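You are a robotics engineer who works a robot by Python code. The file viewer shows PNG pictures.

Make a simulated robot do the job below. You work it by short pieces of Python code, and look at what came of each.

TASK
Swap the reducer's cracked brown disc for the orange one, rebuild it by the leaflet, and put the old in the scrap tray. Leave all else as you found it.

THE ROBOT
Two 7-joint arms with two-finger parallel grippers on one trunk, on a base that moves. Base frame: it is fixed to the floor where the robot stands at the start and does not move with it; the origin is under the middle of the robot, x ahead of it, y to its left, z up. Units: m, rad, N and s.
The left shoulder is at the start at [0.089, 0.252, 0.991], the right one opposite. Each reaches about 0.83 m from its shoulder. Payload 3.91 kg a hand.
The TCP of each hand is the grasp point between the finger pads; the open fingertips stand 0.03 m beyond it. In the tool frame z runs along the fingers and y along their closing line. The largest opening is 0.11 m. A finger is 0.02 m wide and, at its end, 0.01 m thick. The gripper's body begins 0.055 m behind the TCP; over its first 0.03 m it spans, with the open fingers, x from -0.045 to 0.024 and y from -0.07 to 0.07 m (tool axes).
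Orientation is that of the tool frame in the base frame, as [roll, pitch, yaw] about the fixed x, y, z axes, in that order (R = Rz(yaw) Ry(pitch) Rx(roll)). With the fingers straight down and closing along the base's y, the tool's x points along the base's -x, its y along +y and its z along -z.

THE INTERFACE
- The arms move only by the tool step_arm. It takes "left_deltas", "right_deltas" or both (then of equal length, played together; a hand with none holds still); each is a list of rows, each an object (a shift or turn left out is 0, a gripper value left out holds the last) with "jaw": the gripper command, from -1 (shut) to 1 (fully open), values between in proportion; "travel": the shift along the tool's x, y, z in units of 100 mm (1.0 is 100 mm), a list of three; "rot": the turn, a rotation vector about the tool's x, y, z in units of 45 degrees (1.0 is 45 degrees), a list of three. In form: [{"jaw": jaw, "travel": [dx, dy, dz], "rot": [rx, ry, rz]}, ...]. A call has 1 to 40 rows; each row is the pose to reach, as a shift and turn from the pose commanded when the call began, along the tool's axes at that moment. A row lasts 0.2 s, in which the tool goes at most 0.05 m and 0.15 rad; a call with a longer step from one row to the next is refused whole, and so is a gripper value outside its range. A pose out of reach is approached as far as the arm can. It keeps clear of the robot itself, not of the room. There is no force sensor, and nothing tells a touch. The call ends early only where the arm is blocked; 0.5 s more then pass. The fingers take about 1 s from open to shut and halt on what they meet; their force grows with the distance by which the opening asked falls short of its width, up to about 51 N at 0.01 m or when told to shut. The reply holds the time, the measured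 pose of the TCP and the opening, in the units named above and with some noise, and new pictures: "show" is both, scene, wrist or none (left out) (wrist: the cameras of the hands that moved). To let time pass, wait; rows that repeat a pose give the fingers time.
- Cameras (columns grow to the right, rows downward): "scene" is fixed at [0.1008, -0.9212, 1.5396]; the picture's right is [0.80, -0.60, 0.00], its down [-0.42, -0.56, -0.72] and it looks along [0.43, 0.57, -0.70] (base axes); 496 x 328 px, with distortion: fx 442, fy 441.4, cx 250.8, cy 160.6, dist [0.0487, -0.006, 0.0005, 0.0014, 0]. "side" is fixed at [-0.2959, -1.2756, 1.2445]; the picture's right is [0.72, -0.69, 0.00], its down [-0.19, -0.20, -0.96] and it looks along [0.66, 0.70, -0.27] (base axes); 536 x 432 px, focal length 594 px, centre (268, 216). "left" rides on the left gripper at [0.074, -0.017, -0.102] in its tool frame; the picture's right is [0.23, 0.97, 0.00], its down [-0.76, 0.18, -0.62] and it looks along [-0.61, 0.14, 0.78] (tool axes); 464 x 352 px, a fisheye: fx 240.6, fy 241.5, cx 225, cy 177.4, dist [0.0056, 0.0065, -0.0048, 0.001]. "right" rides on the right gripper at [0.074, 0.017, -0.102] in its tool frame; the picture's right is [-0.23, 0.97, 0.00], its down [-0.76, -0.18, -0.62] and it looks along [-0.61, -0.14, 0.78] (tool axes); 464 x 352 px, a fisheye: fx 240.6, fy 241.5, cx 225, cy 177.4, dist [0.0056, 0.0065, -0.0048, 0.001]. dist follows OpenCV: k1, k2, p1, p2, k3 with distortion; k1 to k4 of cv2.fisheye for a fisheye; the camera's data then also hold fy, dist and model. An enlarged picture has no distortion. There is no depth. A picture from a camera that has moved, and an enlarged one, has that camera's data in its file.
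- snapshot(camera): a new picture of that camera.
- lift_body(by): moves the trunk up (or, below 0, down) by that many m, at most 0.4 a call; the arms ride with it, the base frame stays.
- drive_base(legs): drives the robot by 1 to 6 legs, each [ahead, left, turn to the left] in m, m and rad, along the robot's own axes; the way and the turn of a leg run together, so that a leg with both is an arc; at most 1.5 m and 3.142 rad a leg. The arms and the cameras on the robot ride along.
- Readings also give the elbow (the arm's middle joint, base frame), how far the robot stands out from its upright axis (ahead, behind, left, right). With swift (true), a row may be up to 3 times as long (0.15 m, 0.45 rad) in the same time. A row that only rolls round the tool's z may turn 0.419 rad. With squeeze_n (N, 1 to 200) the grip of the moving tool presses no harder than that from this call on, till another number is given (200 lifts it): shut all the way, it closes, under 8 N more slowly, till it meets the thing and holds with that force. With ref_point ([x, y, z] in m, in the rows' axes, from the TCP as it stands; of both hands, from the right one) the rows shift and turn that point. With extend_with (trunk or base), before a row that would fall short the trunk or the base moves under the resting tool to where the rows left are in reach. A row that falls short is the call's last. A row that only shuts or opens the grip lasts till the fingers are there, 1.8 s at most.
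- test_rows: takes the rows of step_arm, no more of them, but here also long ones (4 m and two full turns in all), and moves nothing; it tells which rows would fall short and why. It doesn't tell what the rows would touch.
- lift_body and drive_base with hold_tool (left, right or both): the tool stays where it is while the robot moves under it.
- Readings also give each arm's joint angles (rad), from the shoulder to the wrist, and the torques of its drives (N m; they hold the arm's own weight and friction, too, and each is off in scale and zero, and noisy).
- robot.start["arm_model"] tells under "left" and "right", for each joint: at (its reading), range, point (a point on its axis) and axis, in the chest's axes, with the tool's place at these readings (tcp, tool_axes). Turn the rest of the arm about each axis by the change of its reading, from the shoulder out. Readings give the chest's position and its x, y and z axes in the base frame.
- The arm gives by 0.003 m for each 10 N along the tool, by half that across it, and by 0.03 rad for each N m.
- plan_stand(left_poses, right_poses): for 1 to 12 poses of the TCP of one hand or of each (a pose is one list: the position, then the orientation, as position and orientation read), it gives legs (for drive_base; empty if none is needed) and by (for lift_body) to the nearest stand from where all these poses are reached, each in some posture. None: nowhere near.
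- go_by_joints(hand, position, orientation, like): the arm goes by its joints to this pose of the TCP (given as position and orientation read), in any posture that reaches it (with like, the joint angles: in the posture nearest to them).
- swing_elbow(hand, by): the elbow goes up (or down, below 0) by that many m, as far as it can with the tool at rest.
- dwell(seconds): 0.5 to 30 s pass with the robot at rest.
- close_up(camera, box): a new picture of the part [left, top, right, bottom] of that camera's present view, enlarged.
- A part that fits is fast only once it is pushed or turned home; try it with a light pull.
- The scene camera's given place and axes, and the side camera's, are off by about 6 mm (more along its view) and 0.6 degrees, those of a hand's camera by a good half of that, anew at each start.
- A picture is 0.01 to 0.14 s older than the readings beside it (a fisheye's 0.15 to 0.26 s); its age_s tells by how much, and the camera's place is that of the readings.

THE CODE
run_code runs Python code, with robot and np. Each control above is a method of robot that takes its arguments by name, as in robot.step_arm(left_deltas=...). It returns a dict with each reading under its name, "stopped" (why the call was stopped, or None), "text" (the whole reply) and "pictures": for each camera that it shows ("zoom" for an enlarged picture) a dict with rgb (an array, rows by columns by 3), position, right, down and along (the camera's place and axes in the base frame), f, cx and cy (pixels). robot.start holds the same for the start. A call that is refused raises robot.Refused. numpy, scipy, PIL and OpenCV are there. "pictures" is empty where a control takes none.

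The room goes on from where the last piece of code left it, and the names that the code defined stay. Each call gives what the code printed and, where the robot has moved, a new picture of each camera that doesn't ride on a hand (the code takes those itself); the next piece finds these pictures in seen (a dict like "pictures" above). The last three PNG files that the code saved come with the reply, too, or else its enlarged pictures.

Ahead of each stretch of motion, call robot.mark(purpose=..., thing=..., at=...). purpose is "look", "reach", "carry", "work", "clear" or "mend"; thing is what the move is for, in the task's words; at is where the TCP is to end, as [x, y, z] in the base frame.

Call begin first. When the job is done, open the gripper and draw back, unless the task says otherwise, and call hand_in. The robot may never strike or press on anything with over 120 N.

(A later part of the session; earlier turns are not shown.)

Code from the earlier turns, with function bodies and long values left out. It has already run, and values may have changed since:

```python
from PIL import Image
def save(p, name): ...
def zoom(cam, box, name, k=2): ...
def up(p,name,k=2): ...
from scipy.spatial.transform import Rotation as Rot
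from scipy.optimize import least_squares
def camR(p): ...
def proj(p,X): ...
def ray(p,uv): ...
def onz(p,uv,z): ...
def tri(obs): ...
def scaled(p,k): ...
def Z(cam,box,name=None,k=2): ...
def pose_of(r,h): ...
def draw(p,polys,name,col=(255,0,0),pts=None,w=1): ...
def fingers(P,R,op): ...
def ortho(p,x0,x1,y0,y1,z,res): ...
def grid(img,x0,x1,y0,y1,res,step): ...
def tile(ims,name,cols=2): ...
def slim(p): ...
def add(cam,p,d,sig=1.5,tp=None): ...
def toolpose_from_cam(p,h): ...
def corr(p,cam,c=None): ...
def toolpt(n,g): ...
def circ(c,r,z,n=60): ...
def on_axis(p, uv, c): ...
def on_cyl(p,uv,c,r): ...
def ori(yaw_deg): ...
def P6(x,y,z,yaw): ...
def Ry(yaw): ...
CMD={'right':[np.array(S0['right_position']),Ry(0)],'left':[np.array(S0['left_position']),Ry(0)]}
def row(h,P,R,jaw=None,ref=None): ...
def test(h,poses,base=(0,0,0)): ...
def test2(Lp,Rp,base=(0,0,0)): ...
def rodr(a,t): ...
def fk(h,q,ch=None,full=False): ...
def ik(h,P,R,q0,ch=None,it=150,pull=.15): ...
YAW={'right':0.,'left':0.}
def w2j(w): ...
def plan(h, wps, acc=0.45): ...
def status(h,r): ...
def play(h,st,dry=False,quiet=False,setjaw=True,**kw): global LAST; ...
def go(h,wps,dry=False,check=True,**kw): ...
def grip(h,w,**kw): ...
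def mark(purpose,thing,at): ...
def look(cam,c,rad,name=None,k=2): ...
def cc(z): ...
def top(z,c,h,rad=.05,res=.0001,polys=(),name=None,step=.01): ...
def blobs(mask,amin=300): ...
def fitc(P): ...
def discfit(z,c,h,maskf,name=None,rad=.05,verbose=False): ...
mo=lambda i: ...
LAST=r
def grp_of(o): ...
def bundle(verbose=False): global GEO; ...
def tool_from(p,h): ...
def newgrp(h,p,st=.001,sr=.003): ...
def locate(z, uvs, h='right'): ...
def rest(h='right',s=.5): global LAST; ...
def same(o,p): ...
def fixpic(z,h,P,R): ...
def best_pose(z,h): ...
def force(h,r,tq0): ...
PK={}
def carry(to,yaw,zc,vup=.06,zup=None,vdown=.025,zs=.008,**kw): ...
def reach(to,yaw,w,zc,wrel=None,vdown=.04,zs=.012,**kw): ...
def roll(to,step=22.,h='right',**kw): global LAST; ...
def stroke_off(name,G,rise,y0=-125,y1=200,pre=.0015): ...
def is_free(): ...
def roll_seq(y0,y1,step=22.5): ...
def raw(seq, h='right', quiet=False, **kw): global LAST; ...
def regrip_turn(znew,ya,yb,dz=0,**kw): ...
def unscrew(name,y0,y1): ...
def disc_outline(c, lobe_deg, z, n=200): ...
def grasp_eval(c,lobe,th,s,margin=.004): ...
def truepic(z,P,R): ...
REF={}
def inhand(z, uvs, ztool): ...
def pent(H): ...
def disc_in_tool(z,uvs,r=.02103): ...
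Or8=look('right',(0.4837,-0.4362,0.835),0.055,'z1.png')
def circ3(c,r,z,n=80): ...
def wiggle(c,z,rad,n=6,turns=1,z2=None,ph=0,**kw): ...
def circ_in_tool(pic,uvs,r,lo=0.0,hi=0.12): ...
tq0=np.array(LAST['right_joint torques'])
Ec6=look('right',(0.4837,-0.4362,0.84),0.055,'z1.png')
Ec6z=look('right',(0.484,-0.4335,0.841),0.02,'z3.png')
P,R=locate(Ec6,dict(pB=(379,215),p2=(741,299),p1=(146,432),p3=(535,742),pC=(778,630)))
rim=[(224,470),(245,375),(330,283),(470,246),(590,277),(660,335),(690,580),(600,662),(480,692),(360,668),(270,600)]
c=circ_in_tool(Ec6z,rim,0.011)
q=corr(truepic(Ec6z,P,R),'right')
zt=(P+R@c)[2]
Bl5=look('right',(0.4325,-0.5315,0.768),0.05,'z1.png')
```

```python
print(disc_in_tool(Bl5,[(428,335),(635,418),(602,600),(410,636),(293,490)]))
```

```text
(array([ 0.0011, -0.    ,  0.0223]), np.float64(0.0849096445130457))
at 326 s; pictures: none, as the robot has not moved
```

```python
zs=look('side',(0.44,-0.585,0.85),0.05,'z1.png')
zc=look('scene',(0.44,-0.585,0.85),0.06,'z2.png')
pp=PK['blue']['pic']; Image.fromarray(pp['rgb']).save('z3.png')
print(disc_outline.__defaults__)
o=disc_outline((0,0),36,0); o=np.array(o); i=np.argmax(o[:,1]); print(o[i])
```

```text
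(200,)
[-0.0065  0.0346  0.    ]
at 326 s; pictures: z1.png, z2.png, z3.png
```

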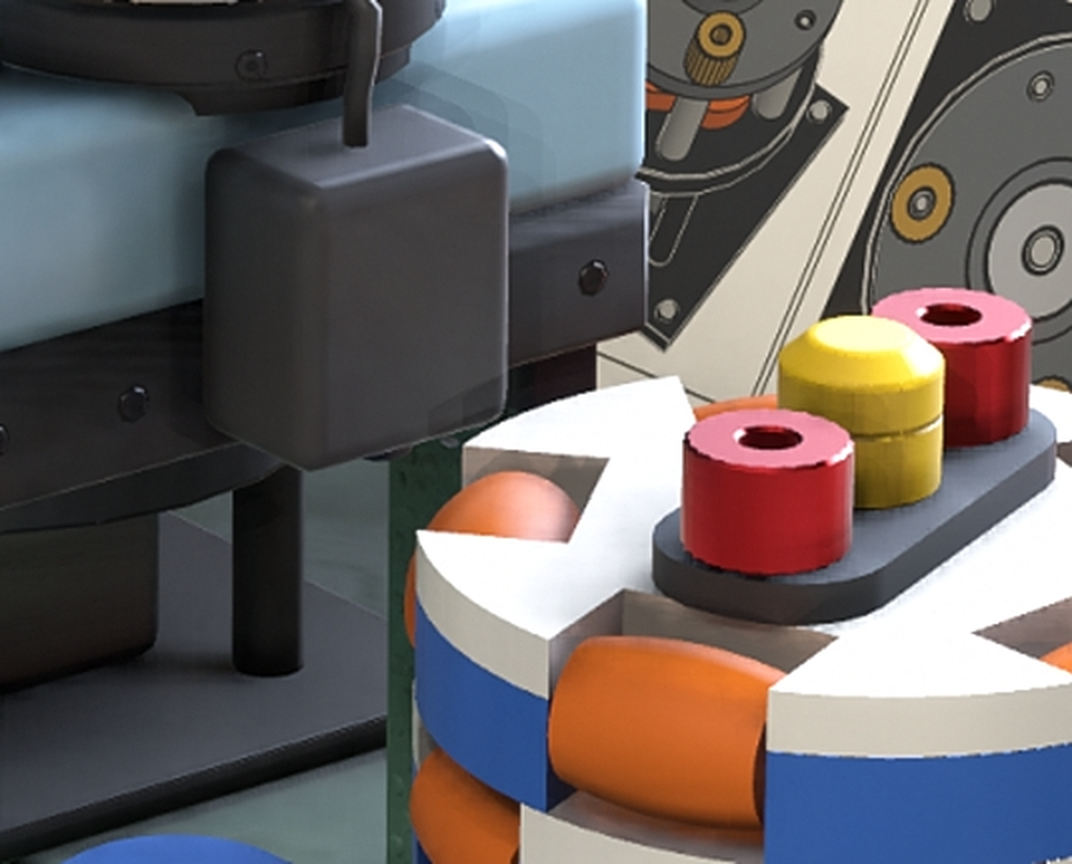

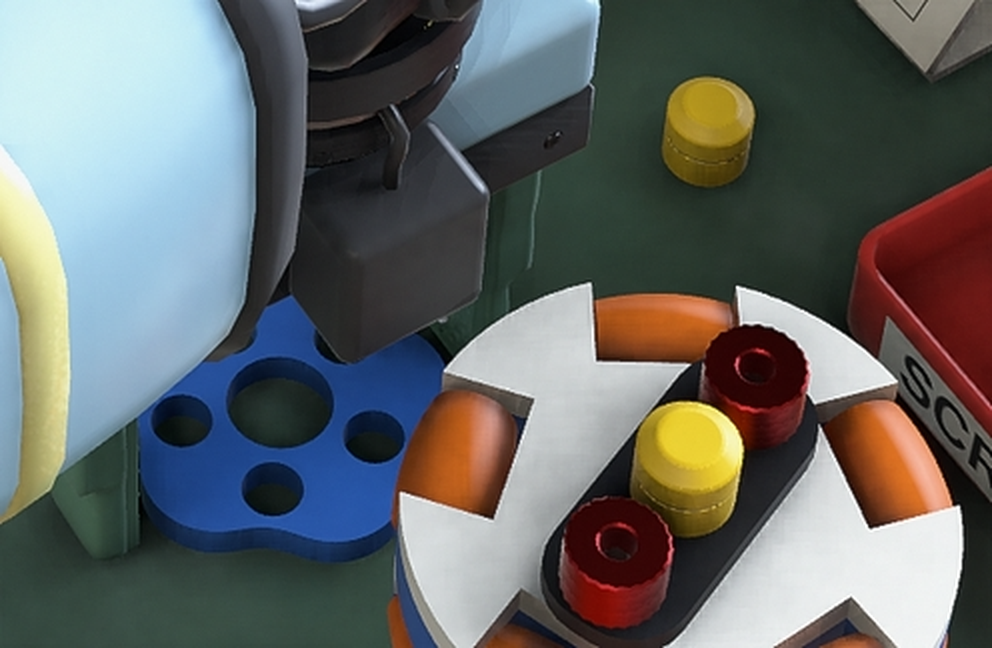

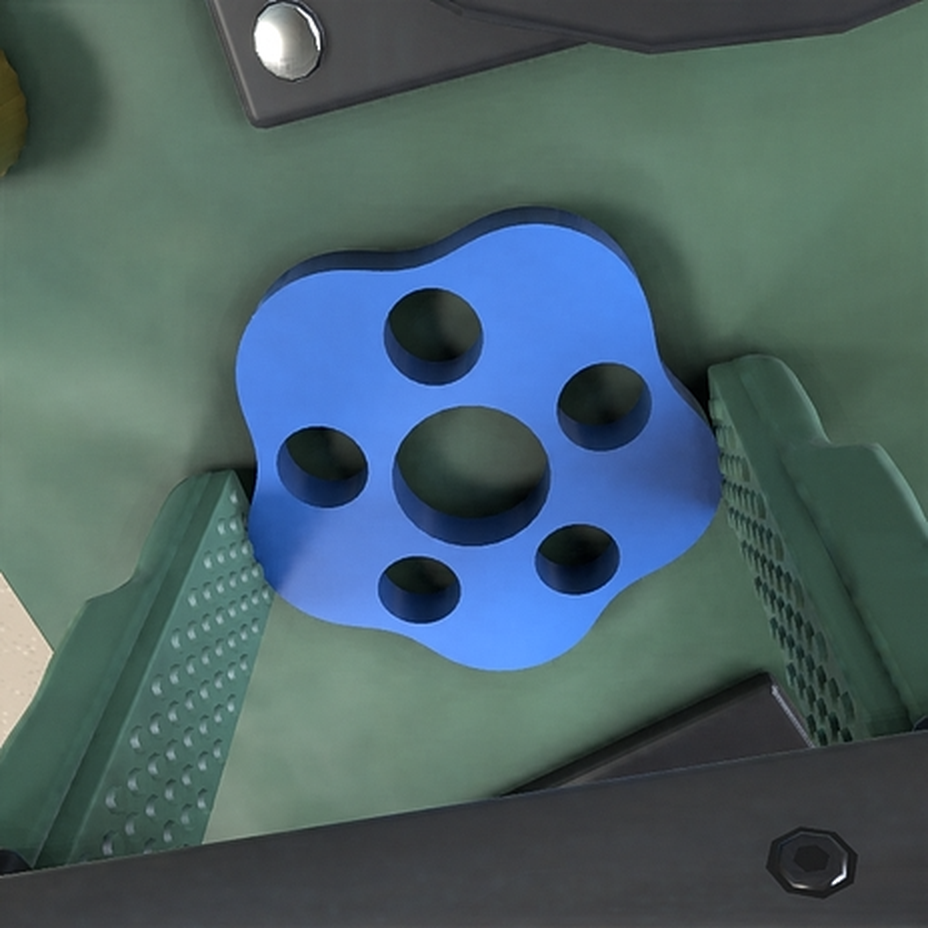

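```python
play('right',[np.r_[0.4320,-0.5358,0.7902,-97,0.079]],quiet=True)
grip('right',0.0,squeeze_n=35)
assert 0.067<LAST['right_opening']<0.071
mark('carry','blue disc',(0.4837,-0.4357,0.8565))
go('right',[dict(p=(0.4320,-0.5350,0.802),v=.025,r=.002),dict(z=0.90,v=.10,r=.012),dict(p=(0.4837,-0.4357,0.90),r=.008,v=.12),dict(z=0.8775,v=.05)])
rest(); tq0=np.array(LAST['right_joint torques'])
Bl6=look('right',(0.4837,-0.4362,0.845),0.058,'z1.png')
zs=look('side',(0.4837,-0.4362,0.84),0.04,'z2.png')
```

```text
t=327.6 right P=[ 0.4333 -0.5348  0.7912] dP(mm)=[1.3 1.  1. ] dR(mrad)=[-1. -5. -3.] yaw=-97.0 open=0.0684 q=[ 1.93  1.55 -1.34  1.8   1.56 -1.53  1.95] chz=1.0062 
t=331.0 right P=[ 0.4833 -0.4359  0.8767] dP(mm)=[-0.4 -0.2 -0.8] dR(mrad)=[-3. -4. -3.] yaw=-97.0 open=0.0683 q=[ 2.12  1.28 -1.26  1.82  1.6  -1.8   2.23] chz=1.0085 
t=331.5 right P=[ 0.4833 -0.4358  0.8767] dP(mm)=[-0.4 -0.1 -0.8] dR(mrad)=[-3. -4. -3.] yaw=-97.0 open=0.0683 q=[ 2.12  1.28 -1.26  1.82  1.6  -1.8   2.23] chz=1.0085
at 332 s; pictures: scene, side, z1.png, z2.png
```

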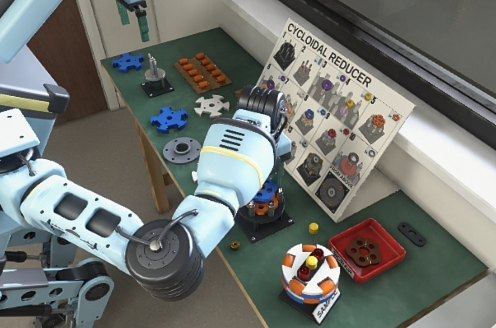

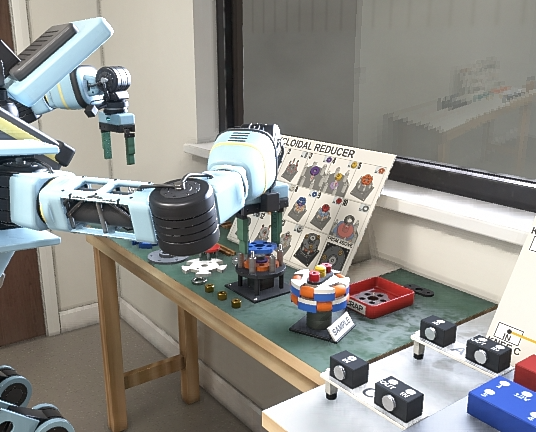

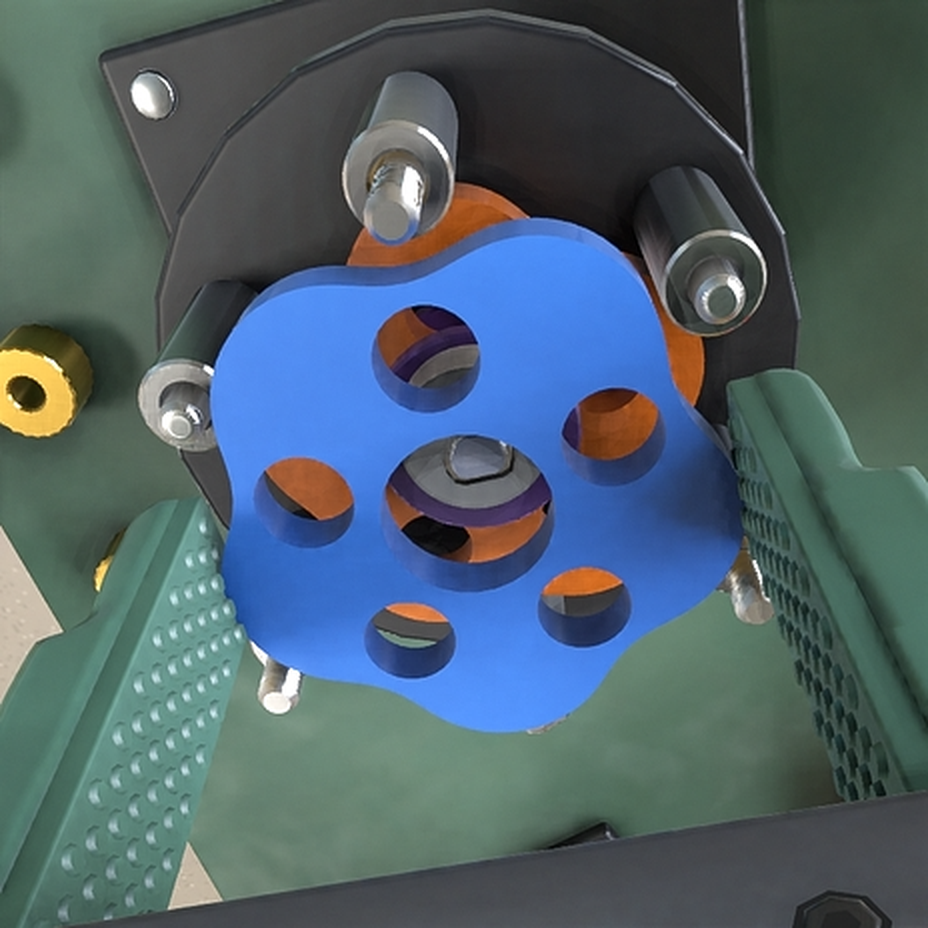

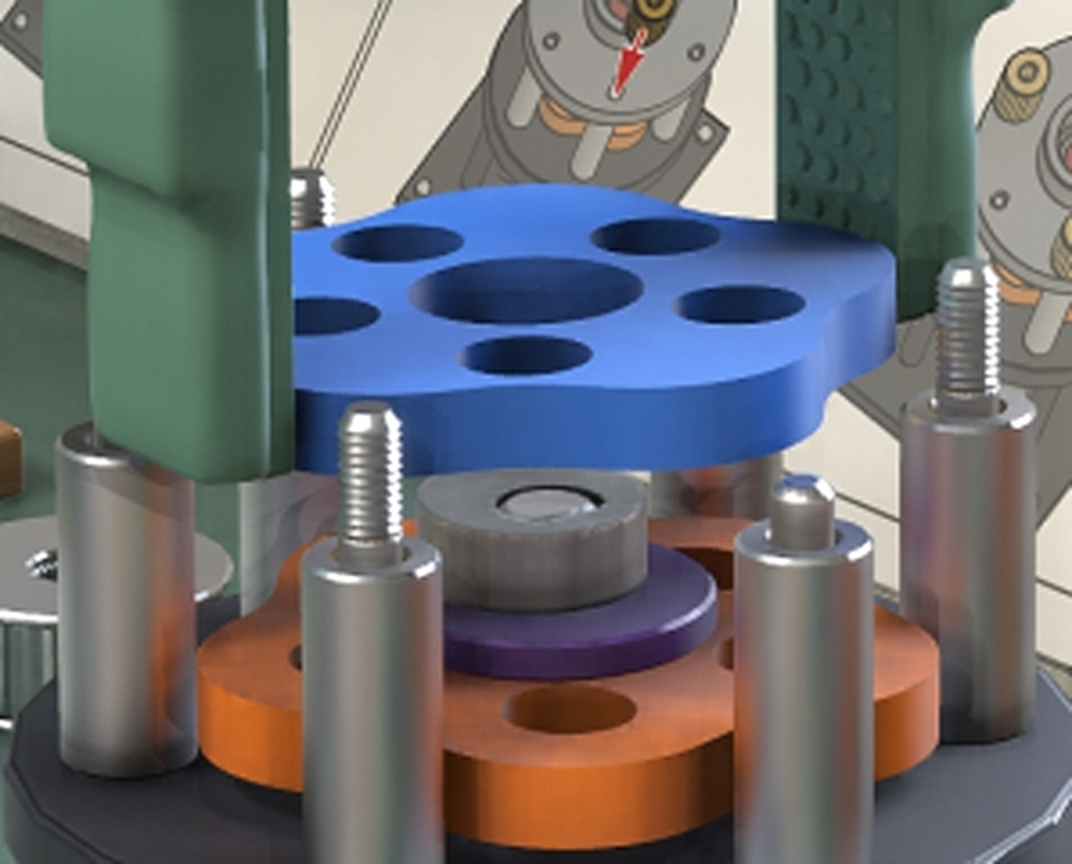

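```python
def disc_pose(pic,uvs,a0=0,r=.02103):
    q=corr(fixpic(pic,'right',np.zeros(3),np.eye(3)),'right'); U=np.array(uvs,float)
    def f(x):
        R=Rot.from_rotvec([x[3],x[4],0]).as_matrix(); a=np.radians(x[5]+a0+72*np.arange(5))
        X=x[:3]+np.c_[r*np.cos(a),r*np.sin(a),np.zeros(5)]@R.T
        return (proj(q,X)-U).ravel()
    s=least_squares(f,[0.002,0,0.0225,0,0,0],x_scale=[1e-3]*3+[.01,.01,1]); 
    return s.x[:3],np.degrees(s.x[3:5]).round(2),round(s.x[5]+a0,2),round(np.sqrt((s.fun**2).mean()),2)
print('bench',disc_pose(Bl5,[(428,335),(635,418),(602,600),(410,636),(293,490)]))
print('now',disc_pose(Bl6,[(426,358),(613,437),(585,607),(410,640),(304,502)]))
print('orange',disc_pose(Or8,[(526,328),(618,484),(493,600),(328,543),(328,372)],36))
P,R=locate(Bl6,dict(pB=(391,217),p2=(722,299),p1=(181,423),pA=(278,699),pC=(754,607)))
c=disc_pose(Bl6,[(426,358),(613,437),(585,607),(410,640),(304,502)])[0]; print(P+R@c)
Bl6z=look('right',(0.484,-0.4335,0.85),0.034,'z1.png')
```

```text
bench (array([ 0.0012, -0.    ,  0.0222]), array([0.34, 0.29]), np.float64(0.2), np.float64(0.11))
now (array([ 0.0028, -0.    ,  0.0228]), array([-0.  , -2.48]), np.float64(0.09), np.float64(0.24))
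orange (array([ 0.0027, -0.0001,  0.0235]), array([ 0.46, -0.67]), np.float64(36.12), np.float64(0.19))
locate: P [ 0.483  -0.4363  0.8779] rot [-2.9 -2.8 -0.9] rms px 1.39 cmd [ 0.4837 -0.4357  0.8775]
[ 0.4834 -0.4336  0.8552]
at 332 s; pictures: z1.png
```

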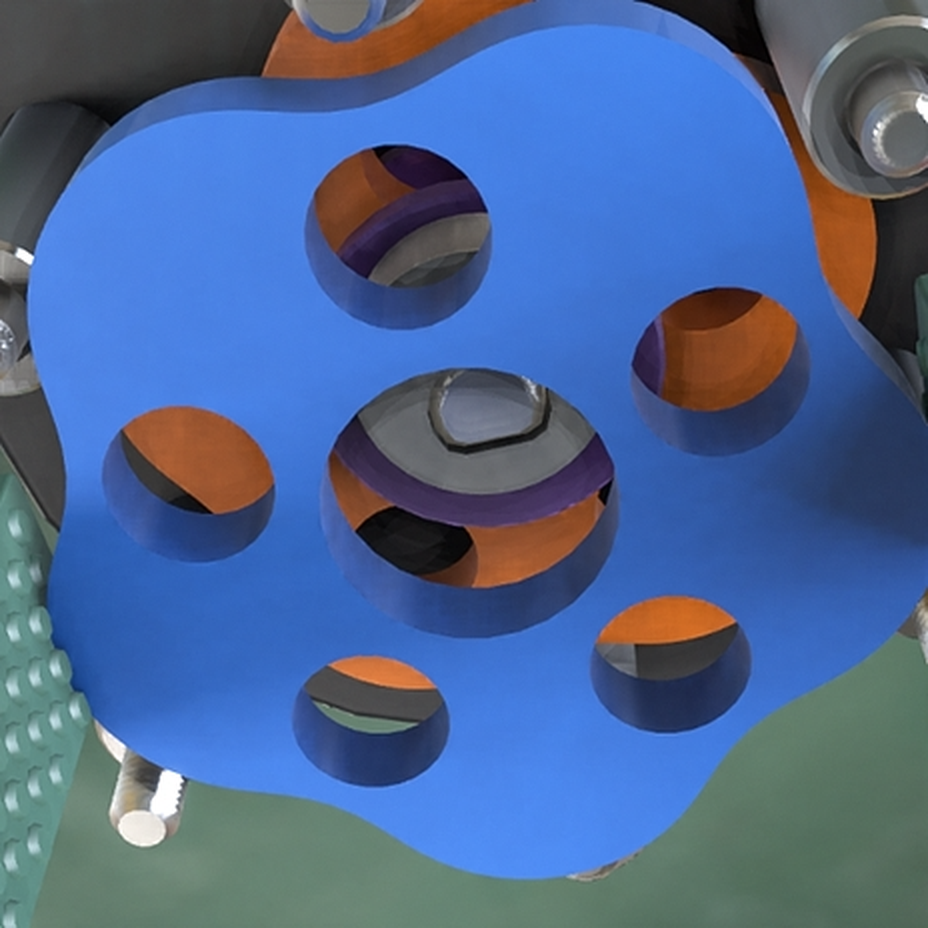

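```python
q=corr(truepic(Bl6z,P,R),'right')
E=np.array([onz(q,u,0.8337)[:2] for u in [(358,410),(385,455),(420,480),(470,494),(530,485),(575,460),(597,430),(400,285),(430,262),(475,252)]])
print(fitc(E))
U=[(398,237),(720,371),(670,664),(371,721),(188,484)]
c,t,a,e=disc_pose(Bl6z,U); print(c,t,a,e)
n=R@Rot.from_rotvec(np.radians([t[0],t[1],0])).as_matrix()@np.array([0,0,1])
print('top',P+R@c,'bottom',P+R@c+0.008*n)
```

```text
(array([ 0.4842, -0.4339]), np.float64(0.010956504796672803))
[ 0.0028 -0.0001  0.0228] [ 0.32 -2.37] 0.14 0.23
top [ 0.4834 -0.4336  0.8552] bottom [ 0.4833 -0.4339  0.8472]
at 332 s; pictures: none, as the robot has not moved
```

```python
go('right',[dict(p=(0.4844,-0.4356,0.8755),v=.02,r=.001),dict(z=0.8652,v=.018)])
rest(); print(force('right',LAST,tq0))
Bl7=look('right',(0.4837,-0.4362,0.84),0.058,'z1.png')
zs=look('side',(0.4837,-0.4362,0.84),0.04,'z2.png')
Bl7z=look('right',(0.4842,-0.4339,0.838),0.016,'z3.png')
```

```text
t=332.6 right P=[ 0.4832 -0.4364  0.865 ] dP(mm)=[-1.2 -0.8 -0.2] dR(mrad)=[-2. -2. -3.] yaw=-97.0 open=0.0683 q=[ 2.09  1.29 -1.27  1.83  1.59 -1.77  2.23] chz=1.0085 
t=333.1 right P=[ 0.4832 -0.4363  0.8652] dP(mm)=[-1.2 -0.7  0. ] dR(mrad)=[-2. -2. -3.] yaw=-97.0 open=0.0683 q=[ 2.09  1.29 -1.27  1.83  1.59 -1.77  2.23] chz=1.0085 
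(array([-1.2, -1.1,  0.6]), array([ 0.19,  0.83, -0.11, -0.03,  0.01,  0.  ,  0.  ]))
at 333 s; pictures: scene, side, z1.png, z2.png, z3.png
```

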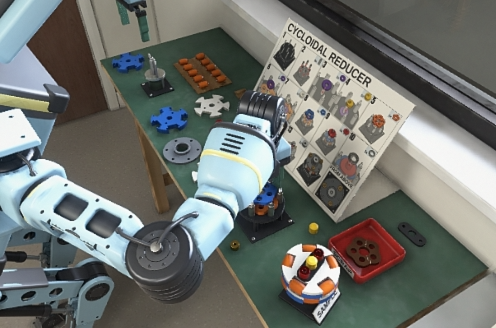

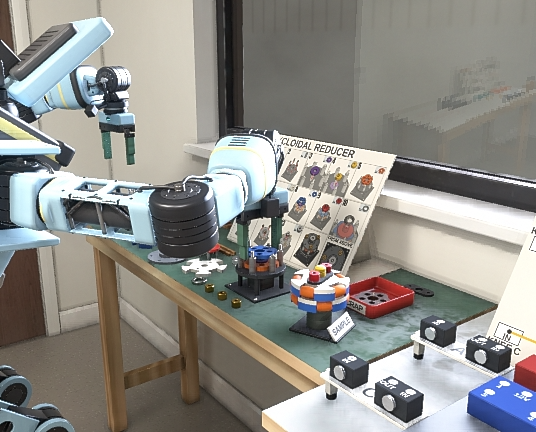

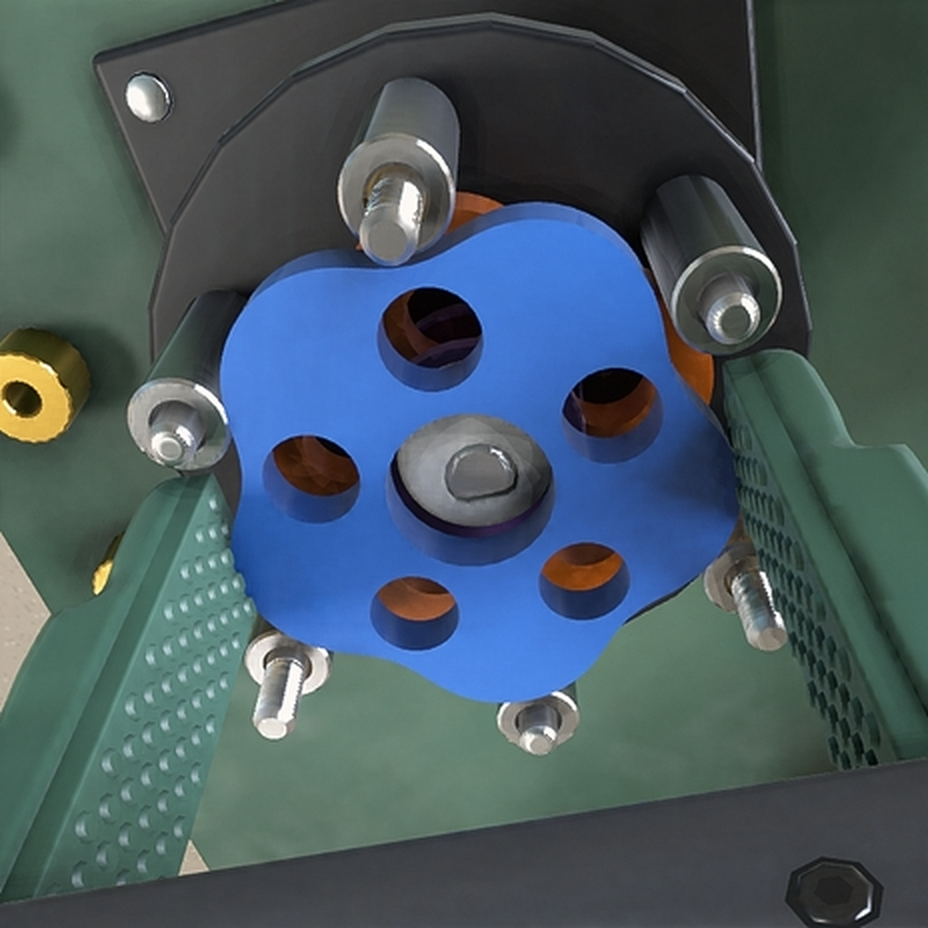

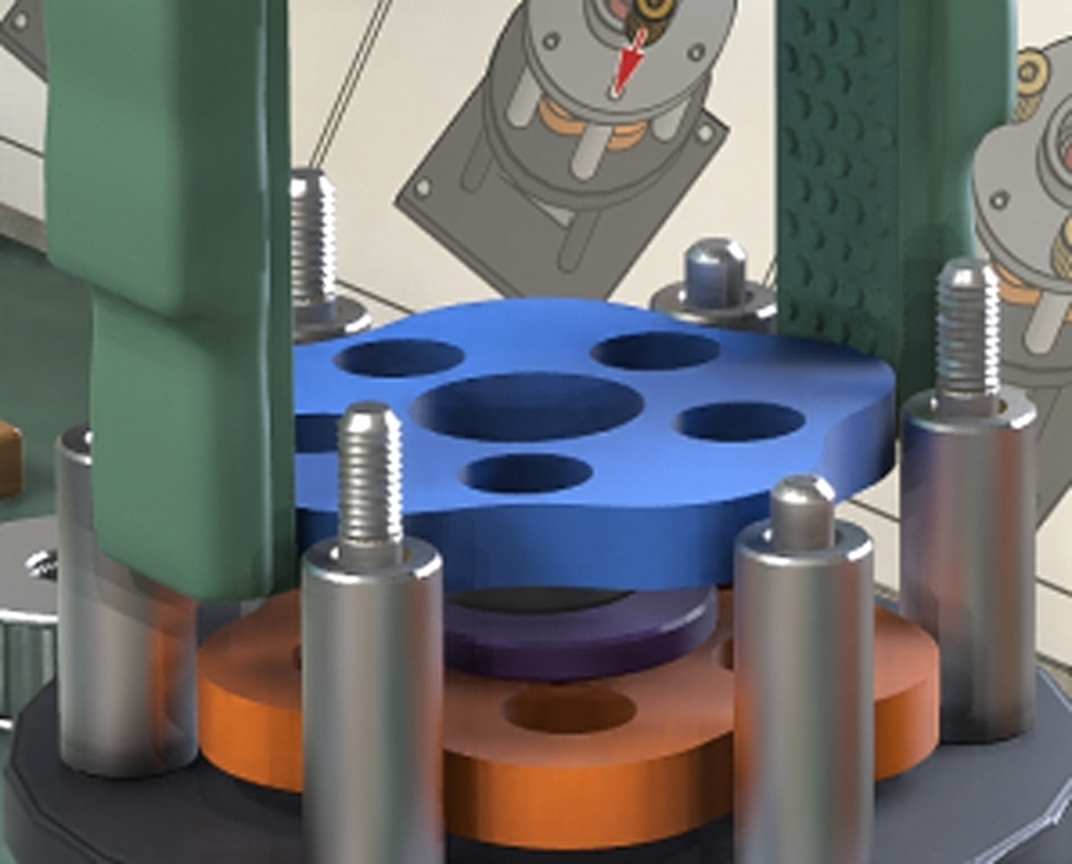

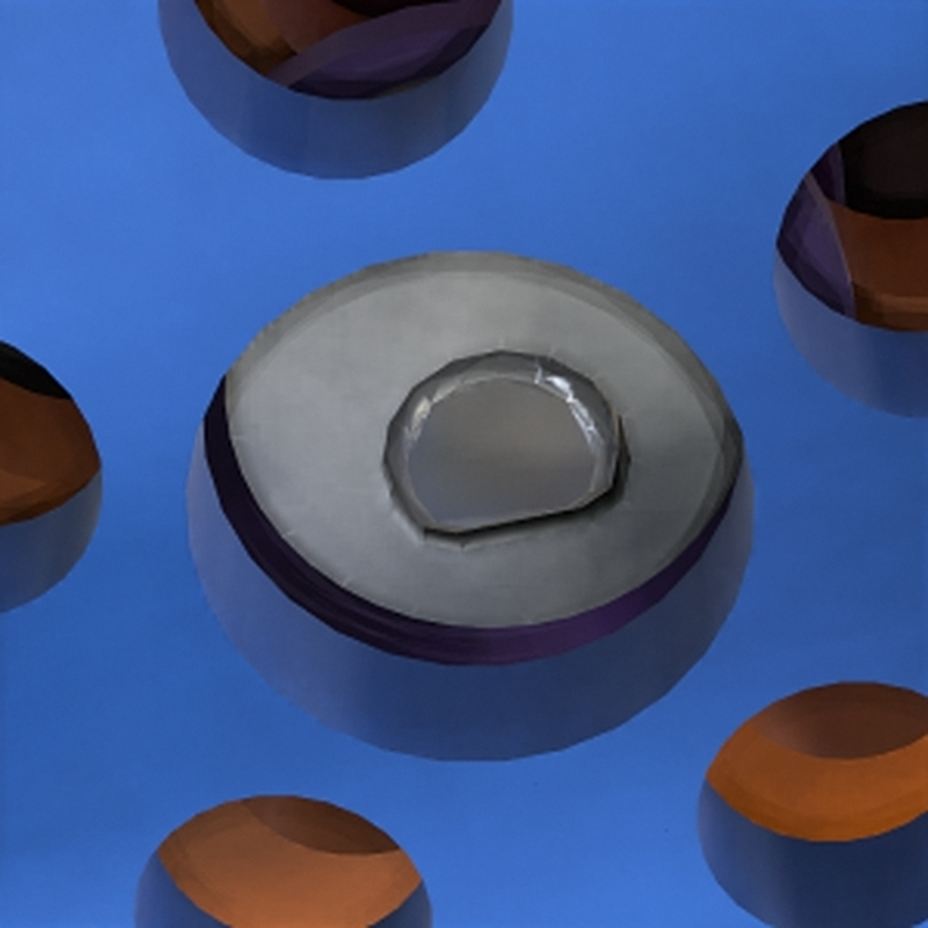

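```python
def hole_vs_ecc(pic,ye,hb,tilt,rh=0.01125,re=0.011):
    # all in tool axes: eccentric's rim (level), hole's lower rim (tilted)
    ce=circ_in_tool(pic,ye,re)
    q=corr(fixpic(pic,'right',np.zeros(3),np.eye(3)),'right')
    Rt=Rot.from_rotvec(np.radians([tilt[0],tilt[1],0])).as_matrix()
    return ce,q,Rt
P,R=locate(Bl7,dict(pB=(385,240),p2=(735,321),p1=(166,447),pA=(273,725),pC=(769,635),p3=(539,741)))
c,t,a,e=disc_pose(Bl7,[(430,339),(612,415),(584,581),(415,613),(311,479)]); print(c,t,a,e)
n=R@Rot.from_rotvec(np.radians([t[0],t[1],0])).as_matrix()@np.array([0,0,1])
print('top',P+R@c,'bottom',P+R@c+0.008*n)
q=corr(truepic(Bl7z,P,R),'right')
ye=[(226,380),(232,440),(255,500),(290,545),(340,587),(410,617),(480,628),(560,622),(630,592),(690,545),(725,495),(741,450)]
hb=[(204,425),(212,480),(240,545),(290,605),(360,643),(470,665),(560,655),(640,615),(700,555),(735,490)]
print('ecc',fitc(np.array([onz(q,u,0.8337)[:2] for u in ye])))
B=P+R@c+0.008*n
def onplane(q,u,p0,n):
    a=onz(q,u,0.0)-q['position']; return q['position']+a*((p0-q['position'])@n)/(a@n)
print('hole',fitc(np.array([onplane(q,u,B,n)[:2] for u in hb])))
```

```text
locate: P [ 0.4833 -0.4361  0.8656] rot [-6.  -1.  -3.6] rms px 1.22 cmd [ 0.4844 -0.4356  0.8652]
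[ 0.0027 -0.0001  0.0229] [ 0.21 -2.45] 0.09 0.23
top [ 0.4836 -0.4335  0.8428] bottom [ 0.4835 -0.4339  0.8348]
ecc (array([ 0.4842, -0.4338]), np.float64(0.010928634266002877))
hole (array([ 0.4834, -0.4341]), np.float64(0.011274971569577345))
at 333 s; pictures: none, as the robot has not moved
```

```python
go('right',[dict(p=(0.4852,-0.4352,0.8647),v=.004)])
rest(); print(force('right',LAST,tq0))
Bl8z=look('right',(0.4842,-0.4339,0.838),0.016,'z3.png')
```

```text
t=333.8 right P=[ 0.4855 -0.4359  0.8654] dP(mm)=[ 0.3 -0.7  0.7] dR(mrad)=[-3. -4. -3.] yaw=-97.0 open=0.0683 q=[ 2.09  1.28 -1.27  1.82  1.59 -1.77  2.23] chz=1.0085 
t=334.3 right P=[ 0.4856 -0.4359  0.8653] dP(mm)=[ 0.4 -0.7  0.6] dR(mrad)=[-2. -2. -3.] yaw=-97.0 open=0.0683 q=[ 2.09  1.28 -1.27  1.82  1.59 -1.77  2.23] chz=1.0085 
(array([-0.9, -0.9, -0.6]), array([-0.26,  0.64, -0.46,  0.04, -0.06,  0.04,  0.  ]))
at 334 s; pictures: scene, side, z3.png
```

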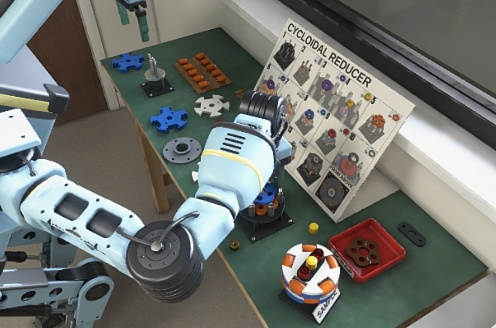

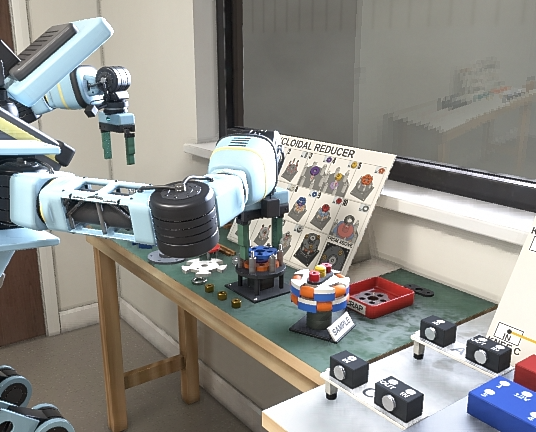

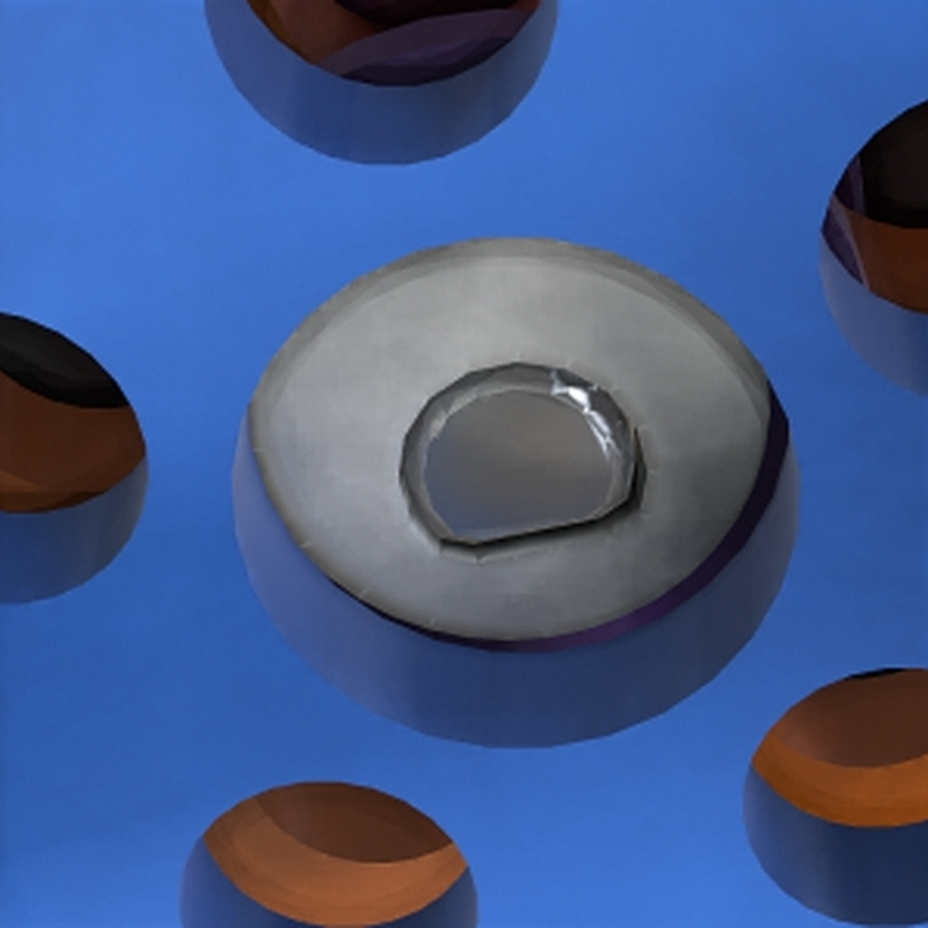

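```python
def offset_in_tool(pic,ye,c,t,zecc=None,re=0.01095):
    ce=circ_in_tool(pic,ye,re) if zecc is None else np.r_[fitc(inhand(pic,ye,zecc))[0],zecc]
    n=Rot.from_rotvec(np.radians([t[0],t[1],0])).as_matrix()@np.array([0,0,1]); hb=c+0.008*n
    d=Ry(YAW['right'])@(ce-hb); return ce,hb,d*1000
print(offset_in_tool(Bl7z,ye,c,t))
ye2=[(320,570),(370,605),(430,630),(500,640),(580,632),(650,605),(710,555),(750,495),(767,440),(768,385)]
print(offset_in_tool(Bl8z,ye2,c,t)); print(offset_in_tool(Bl8z,ye2,c,t,zecc=0.0320))
```

```text
(array([0.0025, 0.0005, 0.0322]), array([ 0.0024, -0.0001,  0.0309]), array([ 0.6448,  0.0066, -1.3046]))
(array([ 0.0023, -0.0007,  0.0308]), array([ 0.0024, -0.0001,  0.0309]), array([-0.5688, -0.0344,  0.0703]))
(array([ 0.0017, -0.0008,  0.032 ]), array([ 0.0024, -0.0001,  0.0309]), array([-0.8123, -0.6294, -1.1294]))
at 334 s; pictures: none, as the robot has not moved
```

```python
mark('work','blue disc',(0.4845,-0.4358,0.8565))
go('right',[dict(p=(0.4845,-0.4352,0.8628),v=.004,r=.0003),dict(p=(0.4843,-0.4362,0.8612),v=.002)])
rest(); print(force('right',LAST,tq0))
Bl9z=look('right',(0.4842,-0.4339,0.836),0.016,'z3.png')
zs=look('side',(0.4837,-0.4362,0.84),0.04,'z2.png')
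```

```text
t=336.2 right P=[ 0.485  -0.4358  0.8606] dP(mm)=[ 0.7  0.4 -0.6] dR(mrad)=[-3. -4. -3.] yaw=-97.0 open=0.0683 q=[ 2.08  1.29 -1.27  1.83  1.58 -1.76  2.23] chz=1.0085 
t=336.7 right P=[ 0.4849 -0.4358  0.8606] dP(mm)=[ 0.6  0.4 -0.6] dR(mrad)=[-3. -4. -3.] yaw=-97.0 open=0.0683 q=[ 2.08  1.29 -1.27  1.83  1.58 -1.76  2.23] chz=1.0085 
(array([-2.6, -1.8,  0.4]), array([-0.27,  1.53, -0.18,  0.11,  0.03, -0.01,  0.  ]))
at 337 s; pictures: scene, side, z3.png, z2.png
```

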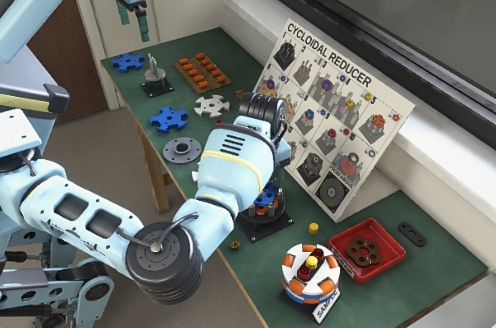

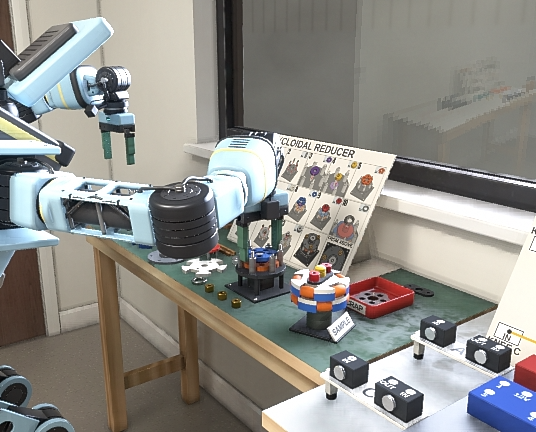

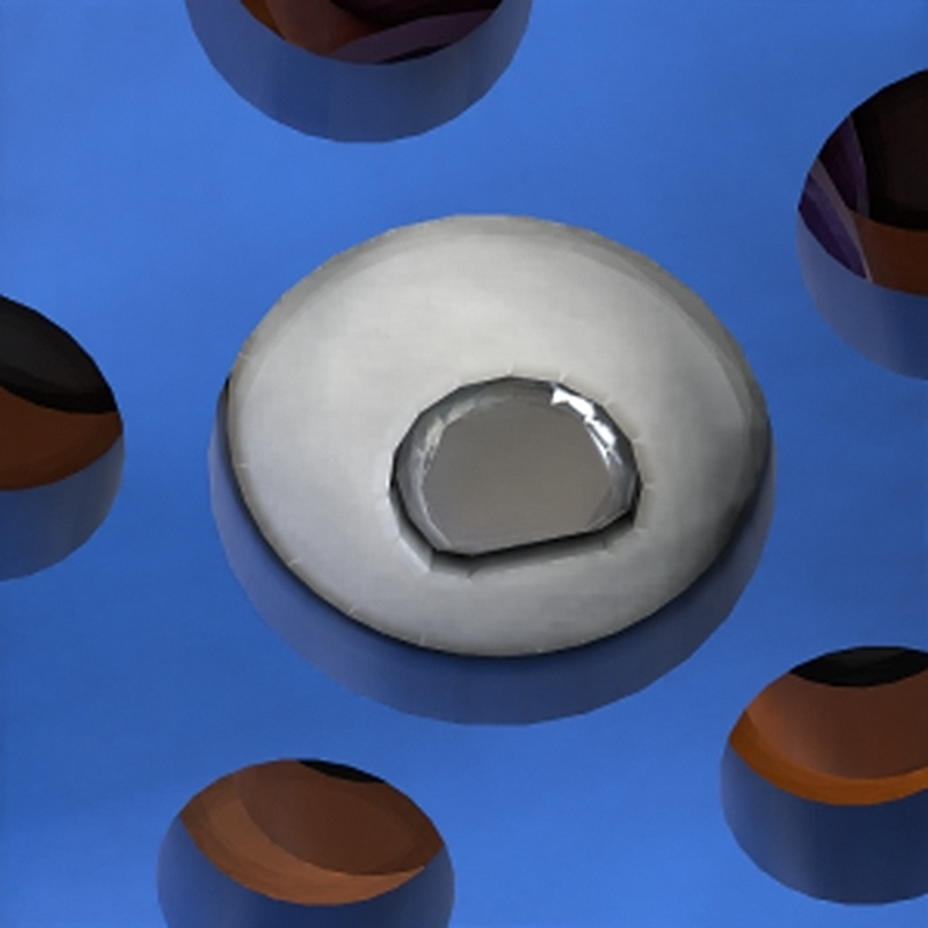

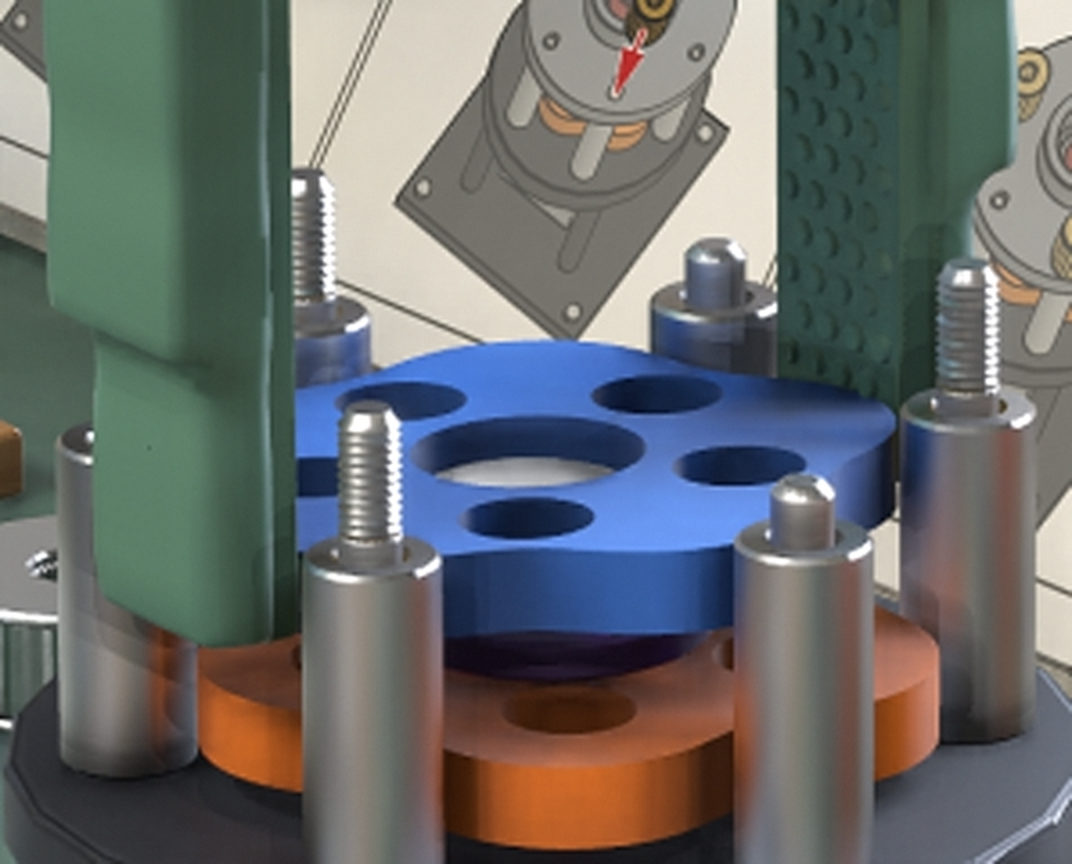

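```python
go('right',[dict(p=(0.4845,-0.4359,0.8562),v=.01)])
print(force('right',LAST,tq0))
mark('clear','blue disc',(0.4845,-0.4359,0.90))
play('right',[np.r_[0.4845,-0.4359,0.8570,-97,0.078]])
rest()
BlF=look('right',(0.4837,-0.4362,0.838),0.055,'z1.png')
zs=look('side',(0.4837,-0.4362,0.84),0.04,'z2.png')
Image.fromarray(PK['carrier']['pic']['rgb']).save('z3.png')
```

```text
t=337.6 right P=[ 0.4847 -0.4347  0.8555] dP(mm)=[ 0.2  1.2 -0.7] dR(mrad)=[-3. -4. -3.] yaw=-97.0 open=0.0683 q=[ 2.07  1.29 -1.27  1.83  1.58 -1.75  2.23] chz=1.0085 
(array([-3. , -2.2, -0.6]), array([-0.82,  1.87, -0.47,  0.12,  0.02,  0.04, -0.03]))
t=338.1 right P=[ 0.4845 -0.4348  0.8554] dP(mm)=[ 0.   1.1 -1.6] dR(mrad)=[-3. -4. -3.] yaw=-97.0 open=0.0783 q=[ 2.07  1.29 -1.27  1.83  1.58 -1.75  2.23] chz=1.0085 
t=338.6 right P=[ 0.4847 -0.4347  0.8556] dP(mm)=[ 0.2  1.2 -1.4] dR(mrad)=[-3. -4. -3.] yaw=-97.0 open=0.0783 q=[ 2.07  1.29 -1.27  1.83  1.58 -1.75  2.23] chz=1.0085
at 339 s; pictures: scene, side, z1.png, z2.png, z3.png
```

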